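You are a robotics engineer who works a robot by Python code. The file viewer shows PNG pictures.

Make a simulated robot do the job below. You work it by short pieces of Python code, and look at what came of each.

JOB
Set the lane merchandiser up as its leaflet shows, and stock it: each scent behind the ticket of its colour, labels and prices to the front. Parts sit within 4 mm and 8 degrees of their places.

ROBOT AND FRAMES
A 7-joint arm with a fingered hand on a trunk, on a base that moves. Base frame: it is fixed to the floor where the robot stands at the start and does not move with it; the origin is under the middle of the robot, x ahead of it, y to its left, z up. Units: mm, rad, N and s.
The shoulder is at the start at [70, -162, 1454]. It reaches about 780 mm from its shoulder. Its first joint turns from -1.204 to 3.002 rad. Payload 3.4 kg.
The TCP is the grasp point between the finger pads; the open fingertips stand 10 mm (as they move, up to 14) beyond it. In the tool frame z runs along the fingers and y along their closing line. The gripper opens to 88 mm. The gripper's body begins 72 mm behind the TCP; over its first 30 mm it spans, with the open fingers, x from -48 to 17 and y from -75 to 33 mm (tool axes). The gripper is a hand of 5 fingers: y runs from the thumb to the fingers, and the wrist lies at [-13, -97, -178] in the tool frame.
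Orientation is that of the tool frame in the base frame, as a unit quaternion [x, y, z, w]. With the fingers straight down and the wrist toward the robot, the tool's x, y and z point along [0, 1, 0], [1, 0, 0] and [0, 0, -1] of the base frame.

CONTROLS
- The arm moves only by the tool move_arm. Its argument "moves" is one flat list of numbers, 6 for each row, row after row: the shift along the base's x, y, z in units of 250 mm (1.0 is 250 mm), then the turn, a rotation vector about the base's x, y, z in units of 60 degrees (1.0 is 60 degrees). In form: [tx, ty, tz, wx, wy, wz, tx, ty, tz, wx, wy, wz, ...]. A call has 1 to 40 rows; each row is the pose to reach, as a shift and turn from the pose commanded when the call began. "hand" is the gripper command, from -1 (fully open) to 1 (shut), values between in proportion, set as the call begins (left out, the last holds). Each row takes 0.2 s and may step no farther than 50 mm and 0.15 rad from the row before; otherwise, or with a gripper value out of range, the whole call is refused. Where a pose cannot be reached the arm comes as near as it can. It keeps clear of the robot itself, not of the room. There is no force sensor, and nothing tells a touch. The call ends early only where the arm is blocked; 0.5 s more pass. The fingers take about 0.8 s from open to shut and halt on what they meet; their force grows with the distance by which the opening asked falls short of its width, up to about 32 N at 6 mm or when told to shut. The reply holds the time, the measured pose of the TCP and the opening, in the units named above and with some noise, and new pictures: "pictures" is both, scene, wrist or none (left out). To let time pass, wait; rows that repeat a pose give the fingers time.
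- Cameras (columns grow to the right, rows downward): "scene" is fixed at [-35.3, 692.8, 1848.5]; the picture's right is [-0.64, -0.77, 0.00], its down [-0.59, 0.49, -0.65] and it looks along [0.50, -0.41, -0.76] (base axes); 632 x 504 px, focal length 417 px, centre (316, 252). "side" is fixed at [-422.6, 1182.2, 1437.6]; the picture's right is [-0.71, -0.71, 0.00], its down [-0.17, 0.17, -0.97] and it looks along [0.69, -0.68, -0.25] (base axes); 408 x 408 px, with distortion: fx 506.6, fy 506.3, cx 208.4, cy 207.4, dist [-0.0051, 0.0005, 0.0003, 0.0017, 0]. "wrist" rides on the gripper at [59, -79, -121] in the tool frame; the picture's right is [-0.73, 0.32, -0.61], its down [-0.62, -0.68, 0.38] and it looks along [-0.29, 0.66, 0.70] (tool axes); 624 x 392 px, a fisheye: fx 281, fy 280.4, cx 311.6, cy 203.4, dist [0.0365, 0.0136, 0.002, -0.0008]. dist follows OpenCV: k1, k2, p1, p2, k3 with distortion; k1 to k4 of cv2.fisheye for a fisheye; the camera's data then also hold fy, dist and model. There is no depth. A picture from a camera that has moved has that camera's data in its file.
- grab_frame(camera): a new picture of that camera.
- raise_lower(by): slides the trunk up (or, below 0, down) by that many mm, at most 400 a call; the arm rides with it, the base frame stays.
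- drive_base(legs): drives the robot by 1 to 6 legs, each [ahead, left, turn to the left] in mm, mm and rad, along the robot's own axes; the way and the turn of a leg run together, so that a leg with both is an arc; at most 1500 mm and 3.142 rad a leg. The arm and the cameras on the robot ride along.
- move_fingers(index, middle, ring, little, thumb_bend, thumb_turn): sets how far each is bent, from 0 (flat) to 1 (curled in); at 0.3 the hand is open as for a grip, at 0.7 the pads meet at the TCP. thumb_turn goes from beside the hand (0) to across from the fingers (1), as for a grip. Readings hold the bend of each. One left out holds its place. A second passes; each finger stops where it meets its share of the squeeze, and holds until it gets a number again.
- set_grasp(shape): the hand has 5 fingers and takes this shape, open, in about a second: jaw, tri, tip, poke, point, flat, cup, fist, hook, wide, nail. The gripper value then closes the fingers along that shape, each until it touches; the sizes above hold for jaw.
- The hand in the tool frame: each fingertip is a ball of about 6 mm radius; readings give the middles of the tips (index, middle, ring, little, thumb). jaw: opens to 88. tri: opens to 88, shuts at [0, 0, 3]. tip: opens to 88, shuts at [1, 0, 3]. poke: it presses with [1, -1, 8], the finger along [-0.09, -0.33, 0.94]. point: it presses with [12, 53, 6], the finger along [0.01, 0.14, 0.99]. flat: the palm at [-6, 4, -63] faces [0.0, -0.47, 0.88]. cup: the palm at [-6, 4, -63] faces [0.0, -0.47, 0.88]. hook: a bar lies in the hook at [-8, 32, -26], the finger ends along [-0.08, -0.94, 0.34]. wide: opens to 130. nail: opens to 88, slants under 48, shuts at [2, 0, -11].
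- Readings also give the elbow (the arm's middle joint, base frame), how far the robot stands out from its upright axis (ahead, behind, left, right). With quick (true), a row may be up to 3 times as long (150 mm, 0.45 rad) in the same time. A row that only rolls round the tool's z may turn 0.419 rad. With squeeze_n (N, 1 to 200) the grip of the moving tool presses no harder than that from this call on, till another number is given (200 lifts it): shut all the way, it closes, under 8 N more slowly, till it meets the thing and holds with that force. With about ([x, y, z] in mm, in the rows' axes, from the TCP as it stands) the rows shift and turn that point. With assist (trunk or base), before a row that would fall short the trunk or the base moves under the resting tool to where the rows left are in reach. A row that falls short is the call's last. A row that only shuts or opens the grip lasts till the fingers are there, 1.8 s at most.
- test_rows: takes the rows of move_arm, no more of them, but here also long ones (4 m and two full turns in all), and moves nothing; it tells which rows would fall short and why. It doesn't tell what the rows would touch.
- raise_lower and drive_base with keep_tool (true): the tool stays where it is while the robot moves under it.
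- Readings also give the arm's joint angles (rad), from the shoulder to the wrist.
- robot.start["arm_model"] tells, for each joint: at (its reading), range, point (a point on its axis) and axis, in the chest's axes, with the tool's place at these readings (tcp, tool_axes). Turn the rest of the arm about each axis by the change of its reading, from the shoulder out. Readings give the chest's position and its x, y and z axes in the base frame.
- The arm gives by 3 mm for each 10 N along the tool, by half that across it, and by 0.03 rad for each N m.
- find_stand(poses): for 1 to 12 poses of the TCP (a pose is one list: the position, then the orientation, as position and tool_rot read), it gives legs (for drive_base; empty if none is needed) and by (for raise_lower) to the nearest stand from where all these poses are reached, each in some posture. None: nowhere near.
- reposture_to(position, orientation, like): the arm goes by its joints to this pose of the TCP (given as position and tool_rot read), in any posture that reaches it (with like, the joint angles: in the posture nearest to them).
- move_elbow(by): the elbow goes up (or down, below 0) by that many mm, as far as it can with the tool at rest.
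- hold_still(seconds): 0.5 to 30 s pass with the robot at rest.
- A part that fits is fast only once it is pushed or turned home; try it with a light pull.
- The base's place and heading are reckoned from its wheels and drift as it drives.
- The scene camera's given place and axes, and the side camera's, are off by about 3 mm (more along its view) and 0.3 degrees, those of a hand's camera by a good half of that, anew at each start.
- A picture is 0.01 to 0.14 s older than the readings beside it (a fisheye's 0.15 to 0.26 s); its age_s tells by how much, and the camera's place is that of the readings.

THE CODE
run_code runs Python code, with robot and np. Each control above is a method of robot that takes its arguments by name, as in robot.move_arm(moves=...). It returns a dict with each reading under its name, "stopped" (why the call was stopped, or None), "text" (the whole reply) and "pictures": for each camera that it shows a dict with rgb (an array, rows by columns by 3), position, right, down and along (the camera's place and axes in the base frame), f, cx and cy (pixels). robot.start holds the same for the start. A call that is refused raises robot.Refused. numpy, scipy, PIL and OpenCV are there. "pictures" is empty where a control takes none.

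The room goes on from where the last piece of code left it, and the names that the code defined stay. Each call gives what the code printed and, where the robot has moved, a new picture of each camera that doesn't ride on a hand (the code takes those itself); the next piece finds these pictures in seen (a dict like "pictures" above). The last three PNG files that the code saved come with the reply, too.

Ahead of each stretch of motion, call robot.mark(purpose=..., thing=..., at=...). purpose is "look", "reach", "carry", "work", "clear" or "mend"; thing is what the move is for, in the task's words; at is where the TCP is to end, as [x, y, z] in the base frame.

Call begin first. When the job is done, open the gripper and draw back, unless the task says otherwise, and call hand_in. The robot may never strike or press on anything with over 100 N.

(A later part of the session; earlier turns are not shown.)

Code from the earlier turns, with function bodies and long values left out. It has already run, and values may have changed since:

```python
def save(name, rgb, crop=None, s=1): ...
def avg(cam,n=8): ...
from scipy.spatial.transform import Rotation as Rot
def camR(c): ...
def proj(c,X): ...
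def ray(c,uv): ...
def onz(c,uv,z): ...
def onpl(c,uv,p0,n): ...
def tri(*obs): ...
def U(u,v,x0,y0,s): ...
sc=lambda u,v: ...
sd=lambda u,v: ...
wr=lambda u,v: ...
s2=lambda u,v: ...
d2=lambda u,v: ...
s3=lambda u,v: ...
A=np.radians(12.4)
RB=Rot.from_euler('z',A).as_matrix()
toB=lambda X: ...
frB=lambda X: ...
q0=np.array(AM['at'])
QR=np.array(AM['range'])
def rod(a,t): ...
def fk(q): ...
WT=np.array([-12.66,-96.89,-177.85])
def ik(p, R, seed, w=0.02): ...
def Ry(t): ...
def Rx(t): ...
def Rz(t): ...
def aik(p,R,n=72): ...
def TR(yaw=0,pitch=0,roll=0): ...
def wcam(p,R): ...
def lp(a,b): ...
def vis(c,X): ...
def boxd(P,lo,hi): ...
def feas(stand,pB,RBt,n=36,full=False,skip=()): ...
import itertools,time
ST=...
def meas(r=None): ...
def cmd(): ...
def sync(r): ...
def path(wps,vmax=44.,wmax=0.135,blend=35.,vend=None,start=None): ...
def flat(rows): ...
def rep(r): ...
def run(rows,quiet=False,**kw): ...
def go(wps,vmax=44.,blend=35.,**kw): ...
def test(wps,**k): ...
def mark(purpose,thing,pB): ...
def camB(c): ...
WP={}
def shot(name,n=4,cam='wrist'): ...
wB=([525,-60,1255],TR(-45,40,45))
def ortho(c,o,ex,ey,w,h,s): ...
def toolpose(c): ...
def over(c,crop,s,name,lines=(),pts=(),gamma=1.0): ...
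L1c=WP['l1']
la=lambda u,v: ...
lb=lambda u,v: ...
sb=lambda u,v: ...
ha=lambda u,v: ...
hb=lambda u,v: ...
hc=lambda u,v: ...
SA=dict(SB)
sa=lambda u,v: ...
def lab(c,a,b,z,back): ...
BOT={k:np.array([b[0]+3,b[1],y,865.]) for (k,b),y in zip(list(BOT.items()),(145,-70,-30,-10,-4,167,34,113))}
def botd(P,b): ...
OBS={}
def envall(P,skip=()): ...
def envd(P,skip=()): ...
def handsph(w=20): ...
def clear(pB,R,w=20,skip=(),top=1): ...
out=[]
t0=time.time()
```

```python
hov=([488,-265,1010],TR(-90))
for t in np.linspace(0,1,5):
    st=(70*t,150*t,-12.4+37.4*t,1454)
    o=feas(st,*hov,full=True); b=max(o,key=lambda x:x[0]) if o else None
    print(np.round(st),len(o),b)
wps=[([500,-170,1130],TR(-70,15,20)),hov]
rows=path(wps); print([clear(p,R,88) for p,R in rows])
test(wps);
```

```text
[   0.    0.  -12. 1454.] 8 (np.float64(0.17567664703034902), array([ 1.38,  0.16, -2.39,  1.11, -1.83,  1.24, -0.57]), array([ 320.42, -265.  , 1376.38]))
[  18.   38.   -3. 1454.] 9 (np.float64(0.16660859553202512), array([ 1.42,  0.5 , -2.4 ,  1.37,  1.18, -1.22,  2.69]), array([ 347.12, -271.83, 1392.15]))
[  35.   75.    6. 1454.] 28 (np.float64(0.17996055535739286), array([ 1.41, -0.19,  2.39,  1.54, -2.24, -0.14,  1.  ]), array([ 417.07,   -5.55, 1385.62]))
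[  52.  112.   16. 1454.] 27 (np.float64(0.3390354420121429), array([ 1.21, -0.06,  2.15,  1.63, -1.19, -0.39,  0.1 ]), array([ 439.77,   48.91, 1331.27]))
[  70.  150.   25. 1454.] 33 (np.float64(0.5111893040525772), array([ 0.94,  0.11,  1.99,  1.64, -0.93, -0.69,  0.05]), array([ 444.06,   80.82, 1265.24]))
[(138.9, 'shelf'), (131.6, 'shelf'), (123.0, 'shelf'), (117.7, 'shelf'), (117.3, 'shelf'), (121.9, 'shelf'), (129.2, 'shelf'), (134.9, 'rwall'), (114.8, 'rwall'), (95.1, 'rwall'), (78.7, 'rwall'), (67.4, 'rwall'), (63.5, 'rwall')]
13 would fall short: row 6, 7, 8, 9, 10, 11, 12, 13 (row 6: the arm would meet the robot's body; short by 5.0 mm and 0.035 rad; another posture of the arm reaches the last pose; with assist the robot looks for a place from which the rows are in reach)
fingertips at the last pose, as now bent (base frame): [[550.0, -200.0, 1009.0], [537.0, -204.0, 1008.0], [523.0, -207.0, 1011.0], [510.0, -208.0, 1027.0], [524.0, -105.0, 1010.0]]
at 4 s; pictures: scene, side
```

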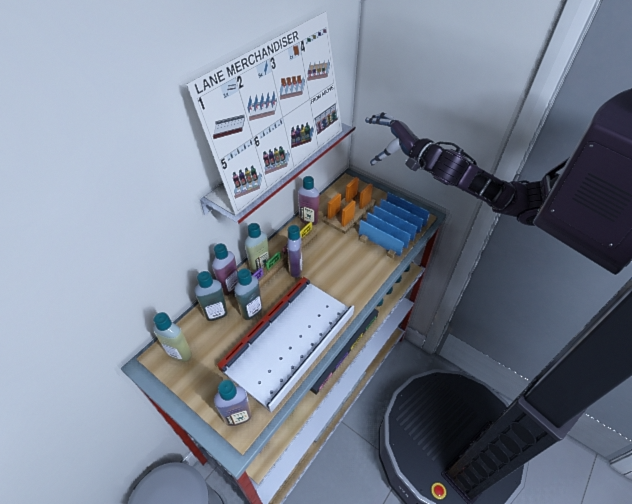

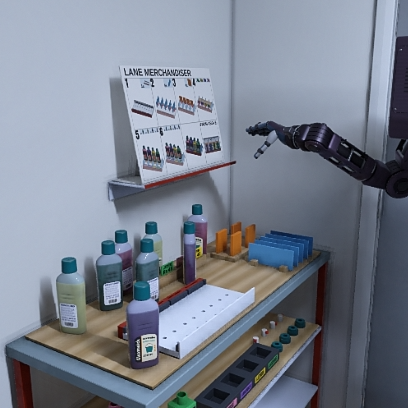

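```python
def jac(q):
    p,R,pts,axs=fk(q); return np.vstack([np.cross(axs,p-pts).T/1000,axs.T]),p,R
def chestpose(stand,pB,R):
    Rh=Rot.from_euler('z',stand[2],degrees=True).as_matrix(); c=np.array([stand[0],stand[1],stand[3]])
    return Rh.T@(np.array(pB,float)-c),Rh.T@R
def track(q,rows,stand,g=0.0):
    q=np.array(q,float); qs=[]
    for pB,R in rows:
        pt,Rt=chestpose(stand,pB,R)
        for it in range(8):
            J,p,Rc=jac(q); e=np.concatenate([(pt-p)/1000,Rot.from_matrix(Rt@Rc.T).as_rotvec()])
            Jp=J.T@np.linalg.inv(J@J.T+1e-5*np.eye(6)); q=q+Jp@e
            if g and it<4:
                mid=QR.mean(1); h=(QR[:,1]-QR[:,0])/2; x=(q-mid)/h
                q=q-(np.eye(7)-Jp@J)@(g*x**3/h)
        qs.append(q.copy())
    return np.array(qs)
st0=(0,-1,-12.4,1454.5)
ps=(toB(robot.start['position']),RB.T@Rot.from_quat(robot.start['tool_rot']).as_matrix())
r1=path([([350,55,1020],TR(-14,18,5)),([480,20,1120],TR(-20,25,25))],start=ps); r2=path([wB],start=r1[-1])
for g in (0,0.02,0.05,0.1,0.3):
    a=track(q0,r1,st0,g); b=track(a[-1],r2,st0,g); print(g,a[-1],b[-1])
print(WP['l1']['last']['joint angles'],WP['l2']['last']['joint angles'])
```

```text
0 [ 0.19  0.02 -0.89  1.83 -0.58 -1.03  1.21] [ 0.25  0.01 -0.73  2.   -0.83 -0.99  1.37]
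0.02 [ 0.17 -0.   -0.86  1.83 -0.59 -1.01  1.17] [ 0.22 -0.02 -0.7   2.   -0.83 -0.95  1.33]
0.05 [ 0.14 -0.03 -0.83  1.83 -0.59 -0.99  1.13] [ 0.2  -0.04 -0.68  2.   -0.83 -0.93  1.3 ]
0.1 [ 0.12 -0.05 -0.8   1.83 -0.6  -0.97  1.1 ] [ 0.2  -0.05 -0.67  2.   -0.83 -0.92  1.3 ]
0.3 [ 0.12 -0.04 -0.81  1.83 -0.59 -0.97  1.11] [ 0.21 -0.03 -0.69  2.   -0.83 -0.94  1.32]
[0.272, 0.073, -0.974, 1.827, -0.555, -1.084, 1.302] [0.325, 0.082, -0.815, 1.988, -0.812, -1.066, 1.464]
at 4 s; pictures: none, as the robot has not moved
```

```python
def feas(stand,pB,RBt,n=36,full=False,skip=()):
    Rh=Rot.from_euler('z',stand[2],degrees=True).as_matrix(); c=np.array([stand[0],stand[1],stand[3]])
    o=aik(Rh.T@(np.array(pB,float)-c),Rh.T@RBt,n); W=np.array(pB)+RBt@WT; oo=[]
    for m,q,e in o:
        if q[5]>0 or q[2]>1.2: continue
        m=min(m,q[1]+0.15)
        if m<0: continue
        E=Rh@e+c
        if envd(np.linspace(E,W,5),skip).min()<55: continue
        oo.append((m,q,E))
    if full: return oo
    return max([x[0] for x in oo]) if oo else -1
def best(*a,**k):
    o=feas(*a,full=True,**k); return max(o,key=lambda x:x[0]) if o else None
out=[]
t0=time.time()
for u in (20,80):
 for h in (0,20,40,60,80):
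  for v in (100,170,240,310,380):
   md={}
   for z in (1280,1370,1454):
    st=(u,v,h,z); F=lambda p,R:float(feas(st,p,R,n=24))
    md[z]=[F([490,-112,922],TR(90)),F([490,-192,922],TR(90)),max(F([490,-272,922],TR(-90)),F([490,-272,922],TR(-90,0,15))),F([500,467,940],TR(90)),F([490,157,940],TR(90)),F([490,157,940],TR(-90,0,15))]
   zd=max(md,key=lambda z:min(md[z][:5]))
   out.append((round(min(md[zd][:5]),2),(u,v,h),zd,np.round(md[zd],2)))
print(time.time()-t0)
for o in sorted(out,key=lambda o:-o[0])[:10]: print(o)
for st in [(80,170,20,1370),(80,310,40,1370),(80,170,80,1370)]:
    print(st,best(st,[490,-272,922],TR(-90)),best(st,[490,-272,922],TR(-90,0,20)),sep='\n')
```

```text
10.123840808868408
(0.32, (80, 100, 40), 1280, array([ 0.38,  0.32,  0.41,  0.6 ,  0.32, -1.  ]))
(0.26, (20, 100, 40), 1280, array([0.37, 0.26, 0.42, 0.57, 0.54, 0.02]))
(0.25, (80, 170, 20), 1370, array([0.53, 0.28, 0.31, 0.25, 0.68, 0.01]))
(0.24, (80, 170, 40), 1280, array([ 0.33,  0.24,  0.58,  0.69,  0.31, -1.  ]))
(0.22, (20, 170, 20), 1280, array([0.4 , 0.22, 0.3 , 0.28, 0.69, 0.  ]))
(0.17, (20, 100, 60), 1280, array([0.2 , 0.17, 0.68, 0.87, 0.47, 0.02]))
(0.16, (80, 100, 60), 1454, array([0.28, 0.16, 0.66, 0.82, 0.72, 0.15]))
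(0.12, (80, 240, 20), 1280, array([ 0.22,  0.12,  0.55,  0.56,  0.46, -1.  ]))
(0.11, (20, 170, 40), 1280, array([ 0.27,  0.11,  0.49,  0.74,  0.54, -1.  ]))
(0.1, (80, 240, 0), 1280, array([ 0.35,  0.12,  0.3 ,  0.1 ,  0.61, -1.  ]))
(80, 170, 20, 1370)
(np.float64(0.3065407715834767), array([ 0.36,  1.45, -1.3 ,  1.58,  0.76, -1.11,  2.54]), array([ 333.62, -232.07, 1312.06]))
(np.float64(0.2811525651997351), array([-0.76,  1.1 ,  0.08,  1.71,  0.21, -1.13,  2.58]), array([ 224.59, -242.47, 1249.93]))
(80, 310, 40, 1370)
(np.float64(0.7859489163447231), array([-0.37,  1.41, -1.45,  0.84,  2.02, -0.19,  1.82]), array([ 412.18,  -13.98, 1296.63]))
(np.float64(0.7871056640493843), array([-0.26,  1.39, -1.78,  1.  , -0.47, -0.34, -1.62]), array([ 409.89,  -14.2 , 1292.13]))
(80, 170, 80, 1370)
(np.float64(0.44176655824451627), array([-0.71,  1.05, -1.92,  1.04, -1.19, -0.38, -0.32]), array([ 479.7 ,   45.98, 1241.43]))
(np.float64(0.5196490682377393), array([-0.63,  0.97, -2.04,  1.16, -0.41, -0.67, -0.77]), array([ 465.1 ,   45.48, 1218.9 ]))
at 4 s; pictures: none, as the robot has not moved
```

```python
def marg(qs): return np.minimum(qs-QR[:,0],QR[:,1]-qs)
def elbowB(stand,q):
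    Rh=Rot.from_euler('z',stand[2],degrees=True).as_matrix(); _,_,pts,_=fk(q); return Rh@pts[3]+[stand[0],stand[1],stand[3]]
def toolB(stand,q):
    Rh=Rot.from_euler('z',stand[2],degrees=True).as_matrix(); p,R,_,_=fk(q); return Rh@p+[stand[0],stand[1],stand[3]],Rh@R
def sim(stand,q,legs,g=0.05,verbose=True,skip=()):
    s=toolB(stand,q); worst=9
    for name,wps in legs:
        rows=path(wps,start=s); qs=track(q,rows,stand,g); m=marg(qs); m[:,1]=np.minimum(m[:,1],qs[:,1]+.15)
        ec=min(envd(np.linspace(elbowB(stand,qq),r[0]+r[1]@WT,5),skip).min() for qq,r in zip(qs,rows))
        worst=min(worst,m.min())
        if verbose: print(name,len(rows),'min marg',m.min().round(2),'j',m.min(0).argmin()+1,'q',qs[-1],'elb',elbowB(stand,qs[-1]).round(),'armclear',round(ec),'step',np.abs(np.diff(qs,axis=0)).max().round(2) if len(qs)>1 else 0)
        q=qs[-1]; s=rows[-1]
    return worst
qn=np.array(ST['last']['joint angles'])
def divlegs(r=0):
    L=[]
    L.append(('in',[([500,200,1100],TR(-20,10,10)),([490,-200,1040],TR(-75,0,r)),([488,-272,985],TR(-90,0,r)),([488,-272,922],None)]))
    for v0,v1,nx in ((-272,157,-232),(-232,234,None)):
        L.append(('place%d'%v1,[([488,v0,1010],None),([490,(v0+v1)/2,1030],TR(0)),([490,v1,1000],TR(90)),([490,v1,940],None)]))
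        if nx: L.append(('pick%d'%nx,[([490,v1,1000],None),([490,(nx+v1)/2,1030],TR(0)),([488,nx,985],TR(-90,0,r)),([488,nx,922],None)]))
    for v0,v1 in ((-112,312),(-152,390),(-192,467)):
        L.append(('pick%d'%v0,[([490,200,1000],None),([488,v0,985],None),([488,v0,922],None)]))
        L.append(('place%d'%v1,[([488,v0,1010],None),([490,v1,1000],None),([490,v1,940],None)]))
    return L
for st in [(75,130,28,1350),(75,170,20,1350),(75,130,40,1380),(75,170,30,1330)]:
    print(st); sim(st,qn,divlegs())
```

```text
(75, 130, 28, 1350)
in 22 min marg -0.42 j 6 q [ 0.37  0.03  1.43  1.74 -0.71 -1.25  0.56] elb [ 332.   42. 1064.] armclear 187 step 0.18
place157 29 min marg -0.51 j 6 q [-0.03  0.53 -0.09  1.93  1.01 -1.35 -0.82] elb [ 303. -107. 1082.] armclear 145 step 0.14
pick-232 28 min marg -0.5 j 6 q [-0.29  0.33  0.69  1.83 -0.2  -1.72  1.41] elb [ 215. -112. 1070.] armclear 153 step 0.13
place234 29 min marg -0.55 j 6 q [ 0.35  0.74 -0.74  1.86  1.02 -1.   -0.42] elb [ 395. -102. 1130.] armclear 134 step 0.13
pick-112 12 min marg -0.03 j 5 q [ 0.08  1.57 -1.12  1.57  2.85 -0.59 -2.21] elb [ 371. -245. 1325.] armclear 138 step 0.5
place312 15 min marg -0.03 j 5 q [ 0.52  0.55 -0.88  1.71  0.93 -1.02 -0.32] elb [ 415.  -32. 1120.] armclear 137 step 0.5
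pick-152 15 min marg -0.12 j 5 q [ 0.22  1.58 -1.33  1.44  2.98 -0.71 -2.36] elb [ 369. -246. 1327.] armclear 134 step 0.47
place390 18 min marg -0.11 j 5 q [ 0.69  0.35 -1.03  1.48  0.9  -0.97 -0.25] elb [ 431.   41. 1130.] armclear 133 step 0.46
pick-192 17 min marg -0.2 j 5 q [ 0.36  1.57 -1.52  1.29  3.06 -0.84 -2.47] elb [ 369. -246. 1323.] armclear 96 step 0.42
place467 21 min marg -0.18 j 5 q [ 0.85  0.13 -1.15  1.15  0.96 -0.88 -0.26] elb [ 432.  120. 1153.] armclear 96 step 0.42
(75, 170, 20, 1350)
in 21 min marg -0.45 j 6 q [ 0.36  0.07  1.26  1.63 -0.69 -1.26  0.61] elb [ 322.   35. 1066.] armclear 186 step 0.17
place157 29 min marg -0.47 j 6 q [ 0.08  0.63 -0.28  1.88  1.11 -1.29 -0.85] elb [ 300. -106. 1098.] armclear 145 step 0.14
pick-232 28 min marg -0.44 j 6 q [-0.3   0.59  0.42  1.73  0.01 -1.69  1.61] elb [ 213. -145. 1103.] armclear 153 step 0.14
place234 29 min marg -0.51 j 6 q [ 0.53  0.77 -0.99  1.83  1.13 -0.91 -0.46] elb [ 390.  -98. 1152.] armclear 134 step 0.15
pick-112 12 min marg 0.34 j 5 q [ 0.12  1.45 -0.94  1.44  2.48 -0.79 -1.98] elb [ 323. -234. 1292.] armclear 141 step 0.28
place312 15 min marg 0.32 j 5 q [ 0.64  0.55 -1.07  1.7   1.02 -0.96 -0.35] elb [ 410.  -30. 1137.] armclear 142 step 0.29
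pick-152 15 min marg 0.23 j 5 q [ 0.18  1.46 -1.04  1.29  2.6  -0.89 -2.13] elb [ 324. -234. 1294.] armclear 136 step 0.28
place390 18 min marg 0.21 j 5 q [ 0.76  0.34 -1.17  1.49  0.98 -0.93 -0.28] elb [ 425.   43. 1140.] armclear 133 step 0.29
pick-192 17 min marg 0.16 j 5 q [ 0.28  1.44 -1.18  1.11  2.7  -1.01 -2.26] elb [ 328. -232. 1289.] armclear 96 step 0.27
place467 21 min marg 0.15 j 5 q [ 0.87  0.1  -1.26  1.19  1.02 -0.87 -0.28] elb [ 426.  122. 1157.] armclear 96 step 0.28
(75, 130, 40, 1380)
in 23 min marg -0.36 j 6 q [ 0.06  0.13  1.49  1.63 -0.5  -1.29  0.78] elb [ 293.   13. 1078.] armclear 187 step 0.18
place157 29 min marg -0.17 j 6 q [-0.32  0.69  0.05  1.92  1.12 -1.07 -0.81] elb [ 323. -129. 1145.] armclear 145 step 0.12
pick-232 28 min marg -0.3 j 6 q [-0.25  0.15  1.1   1.73 -0.31 -1.51  1.2 ] elb [ 231.  -41. 1084.] armclear 153 step 0.12
place234 29 min marg -0.33 j 6 q [-0.03  0.77 -0.35  1.87  1.   -0.95 -0.51] elb [ 382.  -94. 1150.] armclear 134 step 0.12
pick-112 12 min marg 0.02 j 1 q [-0.91  0.84  0.53  1.44  1.91 -1.06 -1.78] elb [ 280. -221. 1241.] armclear 141 step 0.36
place312 15 min marg 0.01 j 1 q [ 0.26  0.69 -0.64  1.75  0.9  -0.93 -0.33] elb [ 417.  -32. 1145.] armclear 144 step 0.33
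pick-152 15 min marg -0.82 j 5 q [ 0.78  1.54 -2.34  1.29  3.68 -0.85 -2.9 ] elb [ 436. -180. 1345.] armclear 136 step 0.87
place390 18 min marg -0.71 j 5 q [ 0.48  0.52 -0.8   1.56  0.84 -0.93 -0.26] elb [ 431.   41. 1142.] armclear 133 step 0.74
pick-192 17 min marg -0.97 j 5 q [ 0.68  1.47 -2.43  1.1   3.83 -1.05 -2.96] elb [ 441. -172. 1327.] armclear 96 step 1.02
place467 21 min marg -0.85 j 5 q [ 0.64  0.31 -0.86  1.28  0.83 -0.91 -0.28] elb [ 428.  120. 1149.] armclear 96 step 0.68
(75, 170, 30, 1330)
in 22 min marg -0.51 j 6 q [ 0.44  0.17  1.58  1.69 -0.7  -1.23  0.4 ] elb [ 366.   60. 1058.] armclear 181 step 0.2
place157 29 min marg -0.78 j 6 q [-0.14  0.49  0.17  2.01  1.06 -1.5  -0.91] elb [ 283.  -70. 1059.] armclear 145 step 0.15
pick-232 28 min marg -0.46 j 6 q [-0.42  0.45  0.77  1.8  -0.03 -1.7   1.45] elb [ 215. -113. 1076.] armclear 153 step 0.12
place234 29 min marg -0.53 j 6 q [ 0.29  0.95 -0.72  1.98  1.12 -0.91 -0.39] elb [ 404. -104. 1150.] armclear 134 step 0.19
pick-112 12 min marg -0.17 j 5 q [ 0.49  1.66 -1.61  1.5   3.03 -0.71 -2.39] elb [ 372. -203. 1328.] armclear 141 step 0.52
place312 15 min marg -0.13 j 5 q [ 0.5   0.75 -0.88  1.87  1.   -0.98 -0.25] elb [ 427.  -36. 1126.] armclear 153 step 0.41
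pick-152 15 min marg -0.24 j 5 q [ 0.57  1.65 -1.75  1.35  3.1  -0.85 -2.48] elb [ 371. -204. 1323.] armclear 136 step 0.46
place390 18 min marg -0.19 j 5 q [ 0.68  0.55 -1.05  1.69  0.94 -0.97 -0.15] elb [ 448.   36. 1125.] armclear 133 step 0.41
pick-192 17 min marg -0.32 j 5 q [ 0.66  1.61 -1.92  1.16  3.18 -1.   -2.57] elb [ 373. -202. 1312.] armclear 96 step 0.43
place467 21 min marg -0.26 j 5 q [ 0.85  0.35 -1.19  1.43  0.96 -0.91 -0.11] elb [ 457.  112. 1139.] armclear 96 step 0.39
at 4 s; pictures: none, as the robot has not moved
```

```python
print('cols: pick-90 @-112,-272 | pick+90 @-112,-152,-192 | place-90 @157,234,312 | place+90 @157,467 | transit0 | ppick far,near ppl 195,429')
for u in (30,80):
 for h in (20,40,60,80):
  for v in (60,130,200,270):
    st=(u,v,h,1454); F=lambda p,R:round(float(feas(st,p,R,n=24)),2)
    print(st[:3],[F([488,x,922],TR(-90)) for x in (-112,-272)],[F([488,x,922],TR(90)) for x in (-112,-152,-192)],[F([488,x,960],TR(-90)) for x in (157,234,312)],[F([490,x,940],TR(90)) for x in (157,467)],F([520,0,1010],TR(0)),[F([672,-225,940],TR(0,5)),F([617,-124,940],TR(0)),F([473,195,980],TR(0)),F([473,429,980],TR(0,0,10))])
```

```text
cols: pick-90 @-112,-272 | pick+90 @-112,-152,-192 | place-90 @157,234,312 | place+90 @157,467 | transit0 | ppick far,near ppl 195,429
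(30, 60, 20) [0.03, 0.25] [0.6, 0.51, 0.43] [-1.0, -1.0, -1.0] [0.7, -1.0] 0.31 [0.57, 0.93, 0.2, -1.0]
(30, 130, 20) [0.13, 0.4] [0.45, 0.35, -1.0] [-1.0, -1.0, -1.0] [0.87, -1.0] 0.47 [-1.0, 1.05, 0.17, 0.01]
(30, 200, 20) [0.22, 0.61] [0.19, -1.0, -1.0] [-1.0, -1.0, -1.0] [0.8, 0.05] 0.63 [-1.0, 0.84, 0.22, 0.23]
(30, 270, 20) [0.34, -1.0] [-1.0, -1.0, -1.0] [-1.0, -1.0, -1.0] [0.76, 0.39] 0.76 [-1.0, 0.29, 0.29, 0.26]
(30, 60, 40) [0.01, 0.32] [0.58, 0.51, 0.41] [-1.0, 0.01, -1.0] [1.0, -1.0] 0.33 [0.69, 0.97, 0.1, 0.21]
(30, 130, 40) [0.09, 0.46] [0.44, 0.3, -1.0] [-1.0, -1.0, 0.02] [1.03, 0.36] 0.5 [-1.0, 1.01, 0.18, 0.27]
(30, 200, 40) [0.27, 0.71] [-1.0, -1.0, -1.0] [0.0, -1.0, -1.0] [0.84, 0.65] 0.47 [-1.0, 0.83, 0.25, 0.19]
(30, 270, 40) [0.42, -1.0] [-1.0, -1.0, -1.0] [-1.0, 0.0, -1.0] [0.75, 0.86] 0.5 [-1.0, -1.0, 0.36, 0.2]
(30, 60, 60) [0.06, 0.24] [0.33, 0.34, 0.2] [0.04, -1.0, 0.03] [0.97, 0.63] 0.36 [0.42, 0.6, 0.11, 0.3]
(30, 130, 60) [0.2, 0.37] [0.25, -1.0, -1.0] [0.09, 0.03, -1.0] [0.54, 0.89] 0.33 [-1.0, 0.62, 0.2, 0.23]
(30, 200, 60) [0.24, 0.36] [-1.0, -1.0, -1.0] [0.07, 0.1, 0.02] [0.45, 1.06] 0.31 [-1.0, 0.6, 0.31, 0.19]
(30, 270, 60) [0.34, -1.0] [-1.0, -1.0, -1.0] [0.05, 0.07, 0.09] [0.34, 1.06] 0.25 [-1.0, -1.0, 0.31, 0.24]
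(30, 60, 80) [0.34, 0.73] [0.23, -1.0, -1.0] [0.08, 0.01, -1.0] [0.45, 0.99] 0.18 [-1.0, 0.65, 0.16, 0.24]
(30, 130, 80) [0.45, 0.43] [-1.0, -1.0, -1.0] [0.12, 0.08, -1.0] [0.37, 1.24] 0.29 [-1.0, 0.6, 0.28, 0.19]
(30, 200, 80) [0.66, -1.0] [-1.0, -1.0, -1.0] [0.15, 0.12, 0.07] [0.31, 1.09] 0.27 [-1.0, -1.0, 0.2, 0.18]
(30, 270, 80) [0.42, -1.0] [-1.0, -1.0, -1.0] [0.17, 0.15, 0.12] [0.22, 0.62] 0.25 [-1.0, -1.0, 0.13, 0.28]
(80, 60, 20) [0.01, 0.16] [0.73, 0.6, 0.53] [-1.0, -1.0, -1.0] [0.76, -1.0] 0.2 [0.98, 0.8, 0.08, -1.0]
(80, 130, 20) [0.02, 0.35] [0.55, 0.47, 0.37] [-1.0, -1.0, -1.0] [0.94, -1.0] 0.33 [0.7, 0.98, 0.16, 0.03]
(80, 200, 20) [0.11, 0.5] [0.4, 0.24, -1.0] [0.04, -1.0, -1.0] [0.98, 0.22] 0.51 [-1.0, 1.13, 0.21, 0.13]
(80, 270, 20) [0.29, 0.75] [-1.0, -1.0, -1.0] [0.06, 0.03, -1.0] [0.84, 0.47] 0.61 [-1.0, 0.84, 0.3, 0.17]
(80, 60, 40) [0.14, 0.2] [0.53, 0.46, 0.46] [0.09, -1.0, -1.0] [0.89, -1.0] 0.23 [0.81, 0.85, 0.05, 0.16]
(80, 130, 40) [0.06, 0.38] [0.46, 0.44, 0.29] [0.08, 0.08, -1.0] [0.85, 0.45] 0.39 [0.68, 0.67, 0.13, 0.19]
(80, 200, 40) [0.17, 0.47] [0.33, -1.0, -1.0] [0.12, 0.09, 0.07] [0.88, 0.68] 0.47 [-1.0, 0.68, 0.22, 0.13]
(80, 270, 40) [0.33, 0.54] [-1.0, -1.0, -1.0] [0.14, 0.12, 0.1] [0.57, 0.88] 0.37 [-1.0, 0.75, 0.38, 0.17]
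(80, 60, 60) [0.21, 0.4] [0.3, 0.27, 0.24] [0.22, 0.12, -1.0] [0.8, 0.68] 0.29 [0.59, 0.46, 0.08, 0.19]
(80, 130, 60) [0.19, 0.53] [0.26, 0.22, -1.0] [0.13, 0.21, 0.11] [0.49, 0.91] 0.22 [-1.0, 0.46, 0.19, 0.09]
(80, 200, 60) [0.33, 0.4] [-1.0, -1.0, -1.0] [0.18, 0.14, 0.2] [0.36, 1.02] 0.18 [-1.0, 0.62, 0.29, 0.15]
(80, 270, 60) [0.5, -1.0] [-1.0, -1.0, -1.0] [0.24, 0.17, 0.15] [0.34, 0.89] 0.15 [-1.0, -1.0, 0.24, 0.2]
(80, 60, 80) [0.46, 0.7] [0.21, 0.17, -1.0] [0.29, 0.2, 0.08] [0.39, 1.11] 0.07 [-1.0, 0.48, 0.08, 0.11]
(80, 130, 80) [0.54, 0.56] [-1.0, -1.0, -1.0] [0.34, 0.28, 0.19] [0.31, 1.06] 0.1 [-1.0, 0.48, 0.24, 0.1]
(80, 200, 80) [0.67, -1.0] [-1.0, -1.0, -1.0] [0.38, 0.34, 0.27] [0.24, 0.91] 0.09 [-1.0, -1.0, 0.13, 0.12]
(80, 270, 80) [0.61, -1.0] [-1.0, -1.0, -1.0] [0.42, 0.38, 0.33] [0.23, 0.8] 0.09 [-1.0, -1.0, 0.02, 0.24]
at 4 s; pictures: none, as the robot has not moved
```

```python
def divlegs(r=0):
    L=[]
    L.append(('in',[([500,200,1080],TR(-15,15,5)),([510,-120,1020],TR(-50,10,r)),([488,-272,975],TR(-90,0,r)),([488,-272,922],None)]))
    for v0,v1,nx in ((-272,157,-232),(-232,234,None)):
        L.append(('place%d'%v1,[([488,v0,1000],None),([500,v0+130,1010],TR(0)),([490,v1,985],TR(90)),([490,v1,940],None)]))
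        if nx: L.append(('pick%d'%nx,[([490,v1,985],None),([500,nx+130,1000],TR(0)),([488,nx,965],TR(-90,0,r)),([488,nx,922],None)]))
    for v0,v1 in ((-112,312),(-152,390),(-192,467)):
        L.append(('pick%d'%v0,[([490,200,985],None),([488,v0,965],None),([488,v0,922],None)]))
        L.append(('place%d'%v1,[([488,v0,1000],None),([490,v1,1030],None),([490,v1,940],None)]))
    return L
for st in [(80,125,42,1454),(80,150,35,1430)]:
    print(st); sim(st,qn,divlegs(),g=0.1)
```

```text
(80, 125, 42, 1454)
in 25 min marg 0.02 j 6 q [-0.19  0.17  1.24  1.35 -0.36 -1.16  1.2 ] elb [ 258.  -40. 1158.] armclear 188 step 0.13
place157 28 min marg 0.03 j 6 q [-0.28  0.74 -0.18  1.67  1.19 -0.77 -0.92] elb [ 348. -124. 1223.] armclear 145 step 0.13
pick-232 27 min marg 0.1 j 6 q [-0.07  0.06  1.3   1.46 -0.49 -1.17  1.13] elb [ 260.    8. 1148.] armclear 153 step 0.13
place234 28 min marg 0.04 j 2 q [-0.07  0.64 -0.35  1.63  1.   -0.82 -0.73] elb [ 365.  -72. 1198.] armclear 134 step 0.13
pick-112 12 min marg 0.25 j 1 q [-0.71  0.8   0.28  1.14  1.99 -0.99 -2.01] elb [ 308. -194. 1278.] armclear 141 step 0.28
place312 16 min marg 0.15 j 1 q [ 0.21  0.6  -0.66  1.5   0.91 -0.75 -0.49] elb [ 405.  -15. 1200.] armclear 157 step 0.23
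pick-152 14 min marg 0.15 j 1 q [-0.7   0.88  0.19  0.95  2.19 -1.04 -2.2 ] elb [ 325. -195. 1287.] armclear 136 step 0.53
place390 18 min marg 0.08 j 1 q [ 0.42  0.44 -0.8   1.3   0.87 -0.74 -0.42] elb [ 416.   59. 1198.] armclear 133 step 0.27
pick-192 17 min marg 0.12 j 1 q [-0.59  0.89  0.14  0.68  2.25 -1.19 -2.36] elb [ 342. -184. 1281.] armclear 96 step 0.58
place467 21 min marg 0.05 j 1 q [ 0.6   0.23 -0.88  0.97  0.91 -0.69 -0.47] elb [ 414.  142. 1213.] armclear 96 step 0.28
(80, 150, 35, 1430)
in 24 min marg -0.02 j 6 q [-0.09  0.19  1.22  1.4  -0.4  -1.2   1.07] elb [ 265.  -21. 1132.] armclear 187 step 0.13
place157 28 min marg 0.0 j 6 q [-0.2   0.77 -0.25  1.73  1.2  -0.85 -0.91] elb [ 337. -125. 1203.] armclear 145 step 0.14
pick-232 27 min marg 0.01 j 6 q [-0.08  0.11  1.15  1.52 -0.45 -1.26  1.12] elb [ 253.    2. 1126.] armclear 153 step 0.14
place234 28 min marg -0.04 j 6 q [ 0.03  0.68 -0.46  1.69  1.02 -0.87 -0.69] elb [ 363.  -75. 1183.] armclear 134 step 0.14
pick-112 12 min marg 0.26 j 1 q [-0.67  0.96  0.15  1.2   2.07 -0.98 -1.98] elb [ 306. -200. 1275.] armclear 141 step 0.3
place312 16 min marg 0.14 j 1 q [ 0.31  0.63 -0.8   1.58  0.94 -0.79 -0.45] elb [ 407.  -19. 1187.] armclear 157 step 0.27
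pick-152 14 min marg 0.04 j 5 q [-0.64  1.11 -0.13  1.02  2.48 -0.96 -2.26] elb [ 337. -202. 1300.] armclear 136 step 0.46
place390 18 min marg -0.06 j 1 q [ 0.51  0.46 -0.97  1.39  0.9  -0.76 -0.35] elb [ 424.   52. 1188.] armclear 133 step 0.52
pick-192 17 min marg -0.35 j 5 q [-0.49  1.14 -0.38  0.77  2.68 -1.09 -2.44] elb [ 354. -192. 1295.] armclear 96 step 0.54
place467 21 min marg -0.22 j 1 q [ 0.7   0.26 -1.13  1.08  0.97 -0.69 -0.33] elb [ 431.  133. 1205.] armclear 96 step 0.73
at 4 s; pictures: none, as the robot has not moved
```

```python
def stand_now(r=None):
    r=r or ST['last']; c=toB(r['chest position']); ax=np.array(r['chest axes'])[0]
    return (c[0],c[1],np.degrees(np.arctan2(ax[1],ax[0])-A),c[2])
def arc_to(u,v,h):
    s=stand_now(); th=np.radians(h-s[2]); a=np.radians(s[2])+th/2
    d=np.array([u-s[0],v-s[1]]); k=(th/2)/np.sin(th/2) if abs(th)>1e-6 else 1
    return [float(k*(d[0]*np.cos(a)+d[1]*np.sin(a))),float(k*(-d[0]*np.sin(a)+d[1]*np.cos(a))),float(th)]
print(stand_now()); leg=arc_to(74,138,45); print(leg)
mark('reach','dividers',[400,560,1255])
r=robot.drive_base(legs=[leg]); sync(r); rep(r); print(stand_now(),r['robot x, y, heading'])
c=shot('m0'); save('a.png',c['rgb'],s=2)
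print(toolpose(c)[0])
```

```text
(np.float64(-0.7009988051176703), np.float64(-1.7912567306848), np.float64(-12.4), np.float64(1454.5))
[115.71169769306745, 118.08275345425305, 1.0018189906447452]
t 7.5 p [ 419.4  543.  1256.7] err [0. 0. 0.] rot err [0. 0. 0.] grip 87.7 stopped None
   q [ 0.32  0.08 -0.82  1.99 -0.81 -1.06  1.46] elbow [ 320.  151. 1167.] chest [  73.  142. 1455.]
(np.float64(73.40580547892885), np.float64(141.53896185146215), np.float64(43.288593050148414), np.float64(1454.9)) [39.0, 154.3, 0.971]
[ 419.4   545.44 1257.14]
at 7 s; pictures: scene, side, a.png
```

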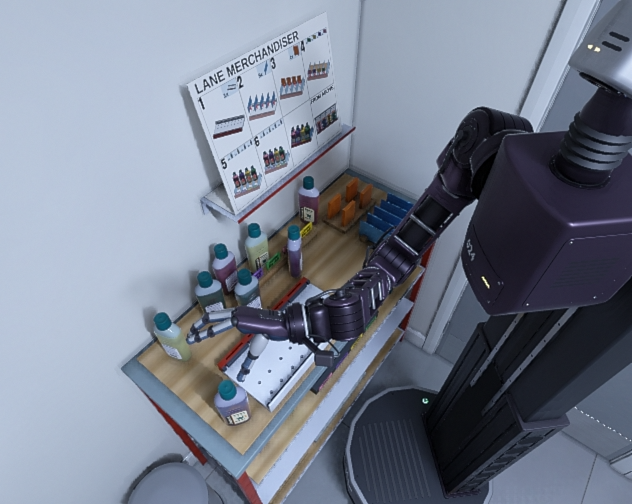

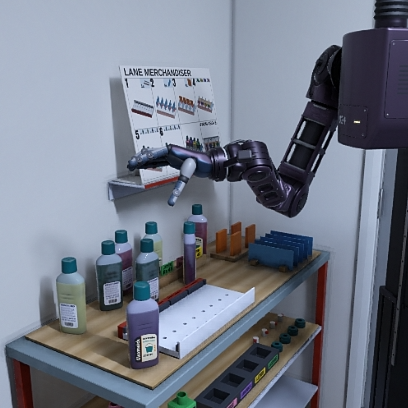

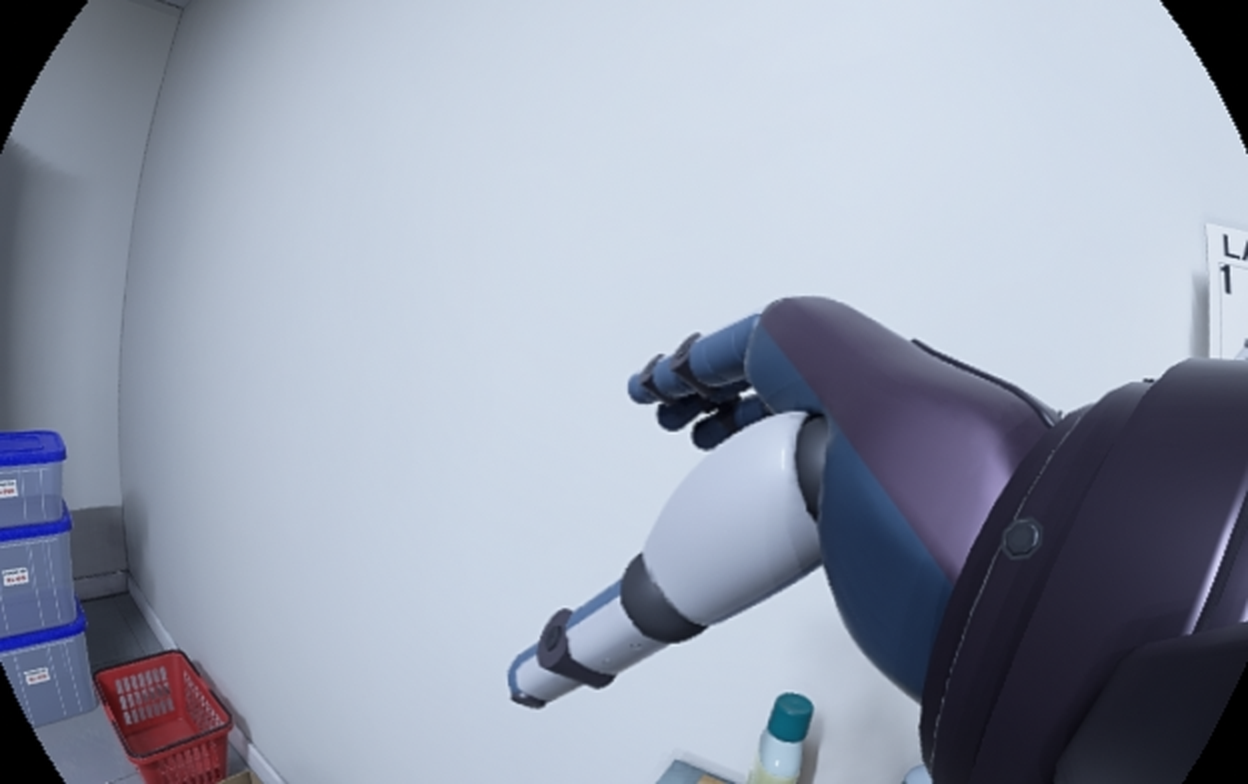

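```python
def check(wps,w=20,skip=(),rob=True,**k):
    st=stand_now(); rows=path(wps,**k); qs=track(np.array(ST['last']['joint angles']),rows,st,0.05); m=marg(qs)
    cl=min(clear(p,R,w,skip) for p,R in rows)
    ec=min(envd(np.linspace(elbowB(st,qq),r[0]+r[1]@WT,5),skip).min() for qq,r in zip(qs,rows))
    print('rows',len(rows),'marg',m.min().round(2),'j',m.min(0).argmin()+1,'q2min',qs[:,1].min().round(2),'qend',qs[-1],'hand',cl,'arm',round(ec))
    if rob:
        if len(rows)>40: rows=[rows[i] for i in np.linspace(0,len(rows)-1,40).round().astype(int)]
        r=robot.test_rows(moves=flat(rows)); print('  ',r['text'].split('\n')[0])
v1=([505,300,1010],TR(15,8,0)); v2=([525,60,990],TR(-30,12,0)); v3=([488,-262,985],TR(-90))
check([([480,400,1130],TR(15,22,20)),v1,v2,([510,-130,995],TR(-60,8)),v3],w=60)
```

```text
rows 25 marg -0.01 j 6 q2min 0.1 qend [-0.55  0.34  0.97  1.56 -0.01 -1.42  1.5 ] hand (42.0, 'purpleB') arm 185
   every row is in reach
at 7 s; pictures: scene, side
```

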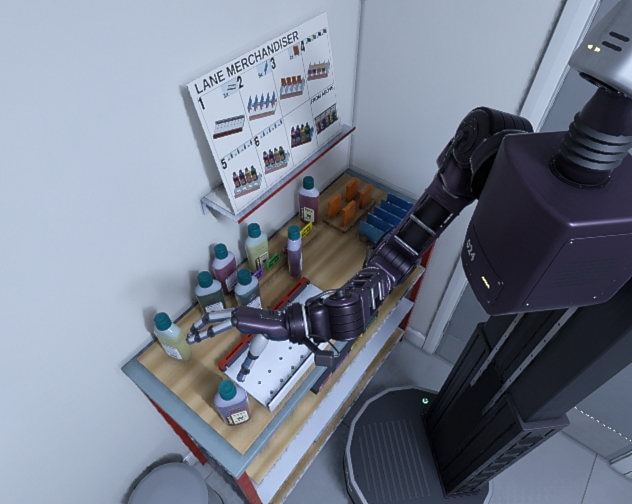

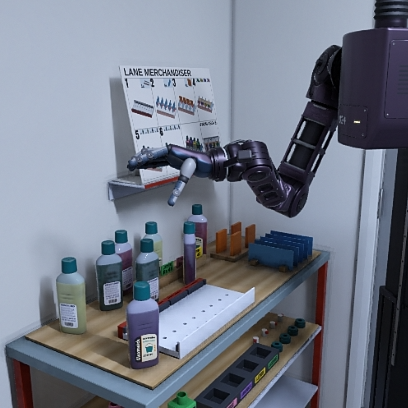

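```python
def hv(w): return float(np.clip(1-2*w/88,-1,1))
def tips(r=None):
    r=r or ST['last']; print('   tips',r['fingertips'],'bend',r['bend'],'w',r['grip_width'])
mark('reach','divider',v3[0])
r=robot.set_grasp(shape='tri'); ST['last']=r; tips()
go([([480,400,1130],TR(15,22,20)),v1],hand=hv(22)); tips()
c=shot('v1'); save('a.png',c['rgb'],s=2.5); shot('v1s',4,'scene'); shot('v1d',4,'side')
go([v2]); c=shot('v2'); save('b.png',c['rgb'],s=2.5)
for k in ('v1','v2'):
    p,R=toolpose(WP[k]); print(p-WP[k]['cmd'][0],np.degrees(Rot.from_matrix(R@WP[k]['cmd'][1].T).as_rotvec()))
```

```text
tips [[7.9, 48.8, 1.6], [-6.8, 49.9, 2.8], [-20.8, -6.4, -43.5], [-30.8, -7.8, -46.1], [0.2, -50.4, 0.8]] bend [0.31, 0.3, 0.93, 0.91, 0.3, 0.97] w 86.3
t 11.5 p [ 507.5  301.8 1008.4] err [ 2.5  1.8 -1.6] rot err [-0.04 -0.27  0.25] grip 22.2 stopped None
   q [-0.07  0.3  -0.38  1.92 -0.39 -1.27  0.98] elbow [ 294.   16. 1154.] chest [  73.  141. 1454.]
   tips [[6.8, 16.9, 3.7], [-7.1, 17.7, 3.1], [-21.0, -6.1, -46.3], [-30.8, -6.8, -51.9], [0.4, -17.7, 1.8]] bend [0.6, 0.6, 0.95, 0.96, 0.6, 1.0] w 22.2
t 13.7 p [526.   59.9 991.4] err [ 1.  -0.1  1.4] rot err [-0.14  0.15 -0.09] grip 22.2 stopped None
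   q [-0.45  0.16  0.18  2.01 -0.59 -1.3   1.3 ] elbow [ 194.  -40. 1166.] chest [  74.  140. 1455.]
[ 1.13  2.36 -1.9 ] [0.07 0.01 0.35]
[0.03 0.45 2.26] [-0.06  0.07 -0.01]
at 14 s; pictures: scene, side, a.png, b.png
```

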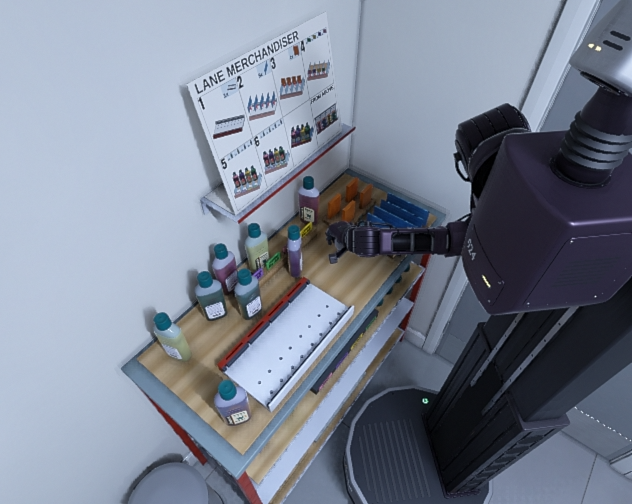

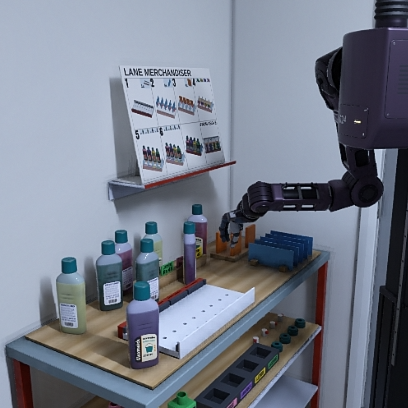

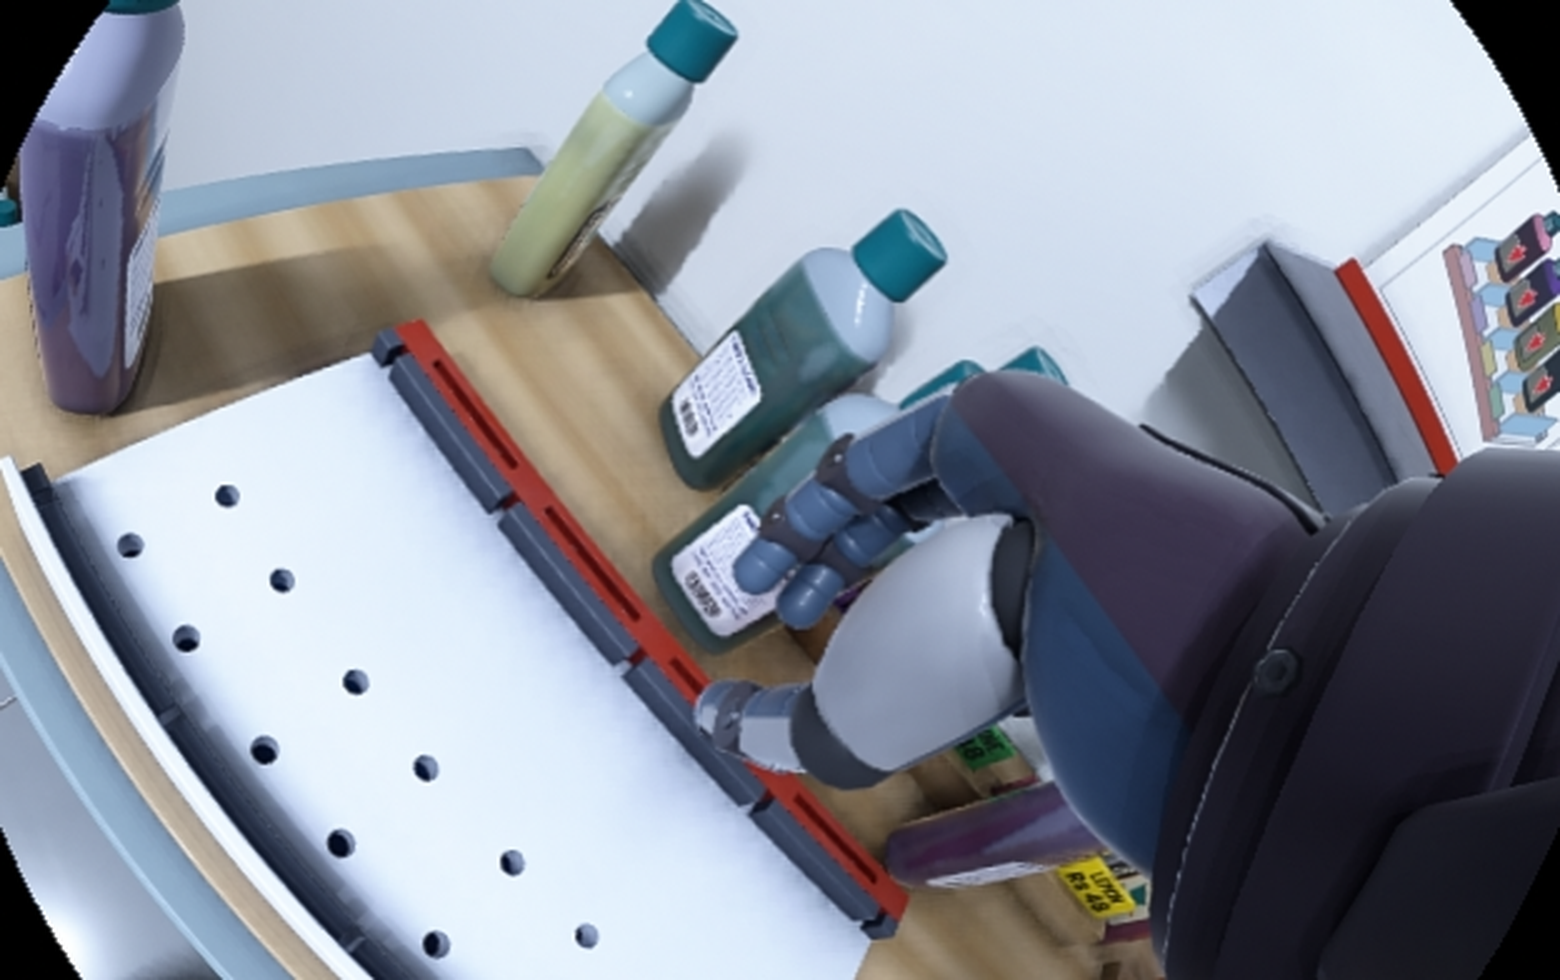

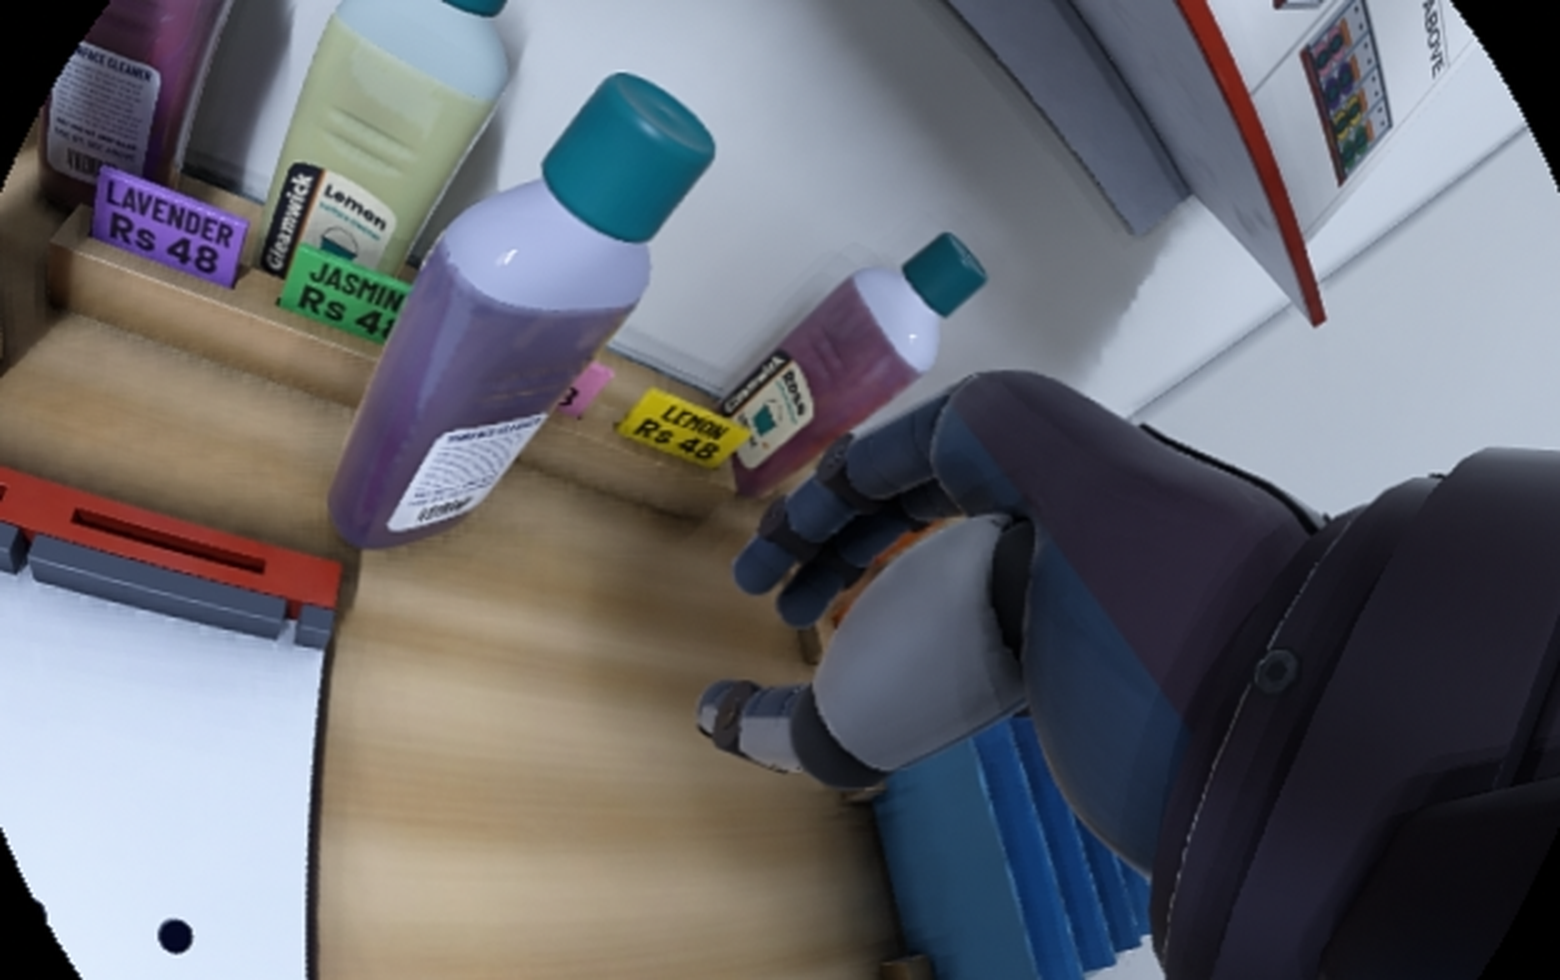

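```python
over(WP['v1'],(140,120,380,392),5.5,'a.png',gamma=.75)
over(WP['v1'],(0,170,190,392),6,'b.png',gamma=.5)
over(WP['v2'],(0,175,160,275),9,'c.png',gamma=.7)
```

```text
at 14 s; pictures: a.png, b.png, c.png
```

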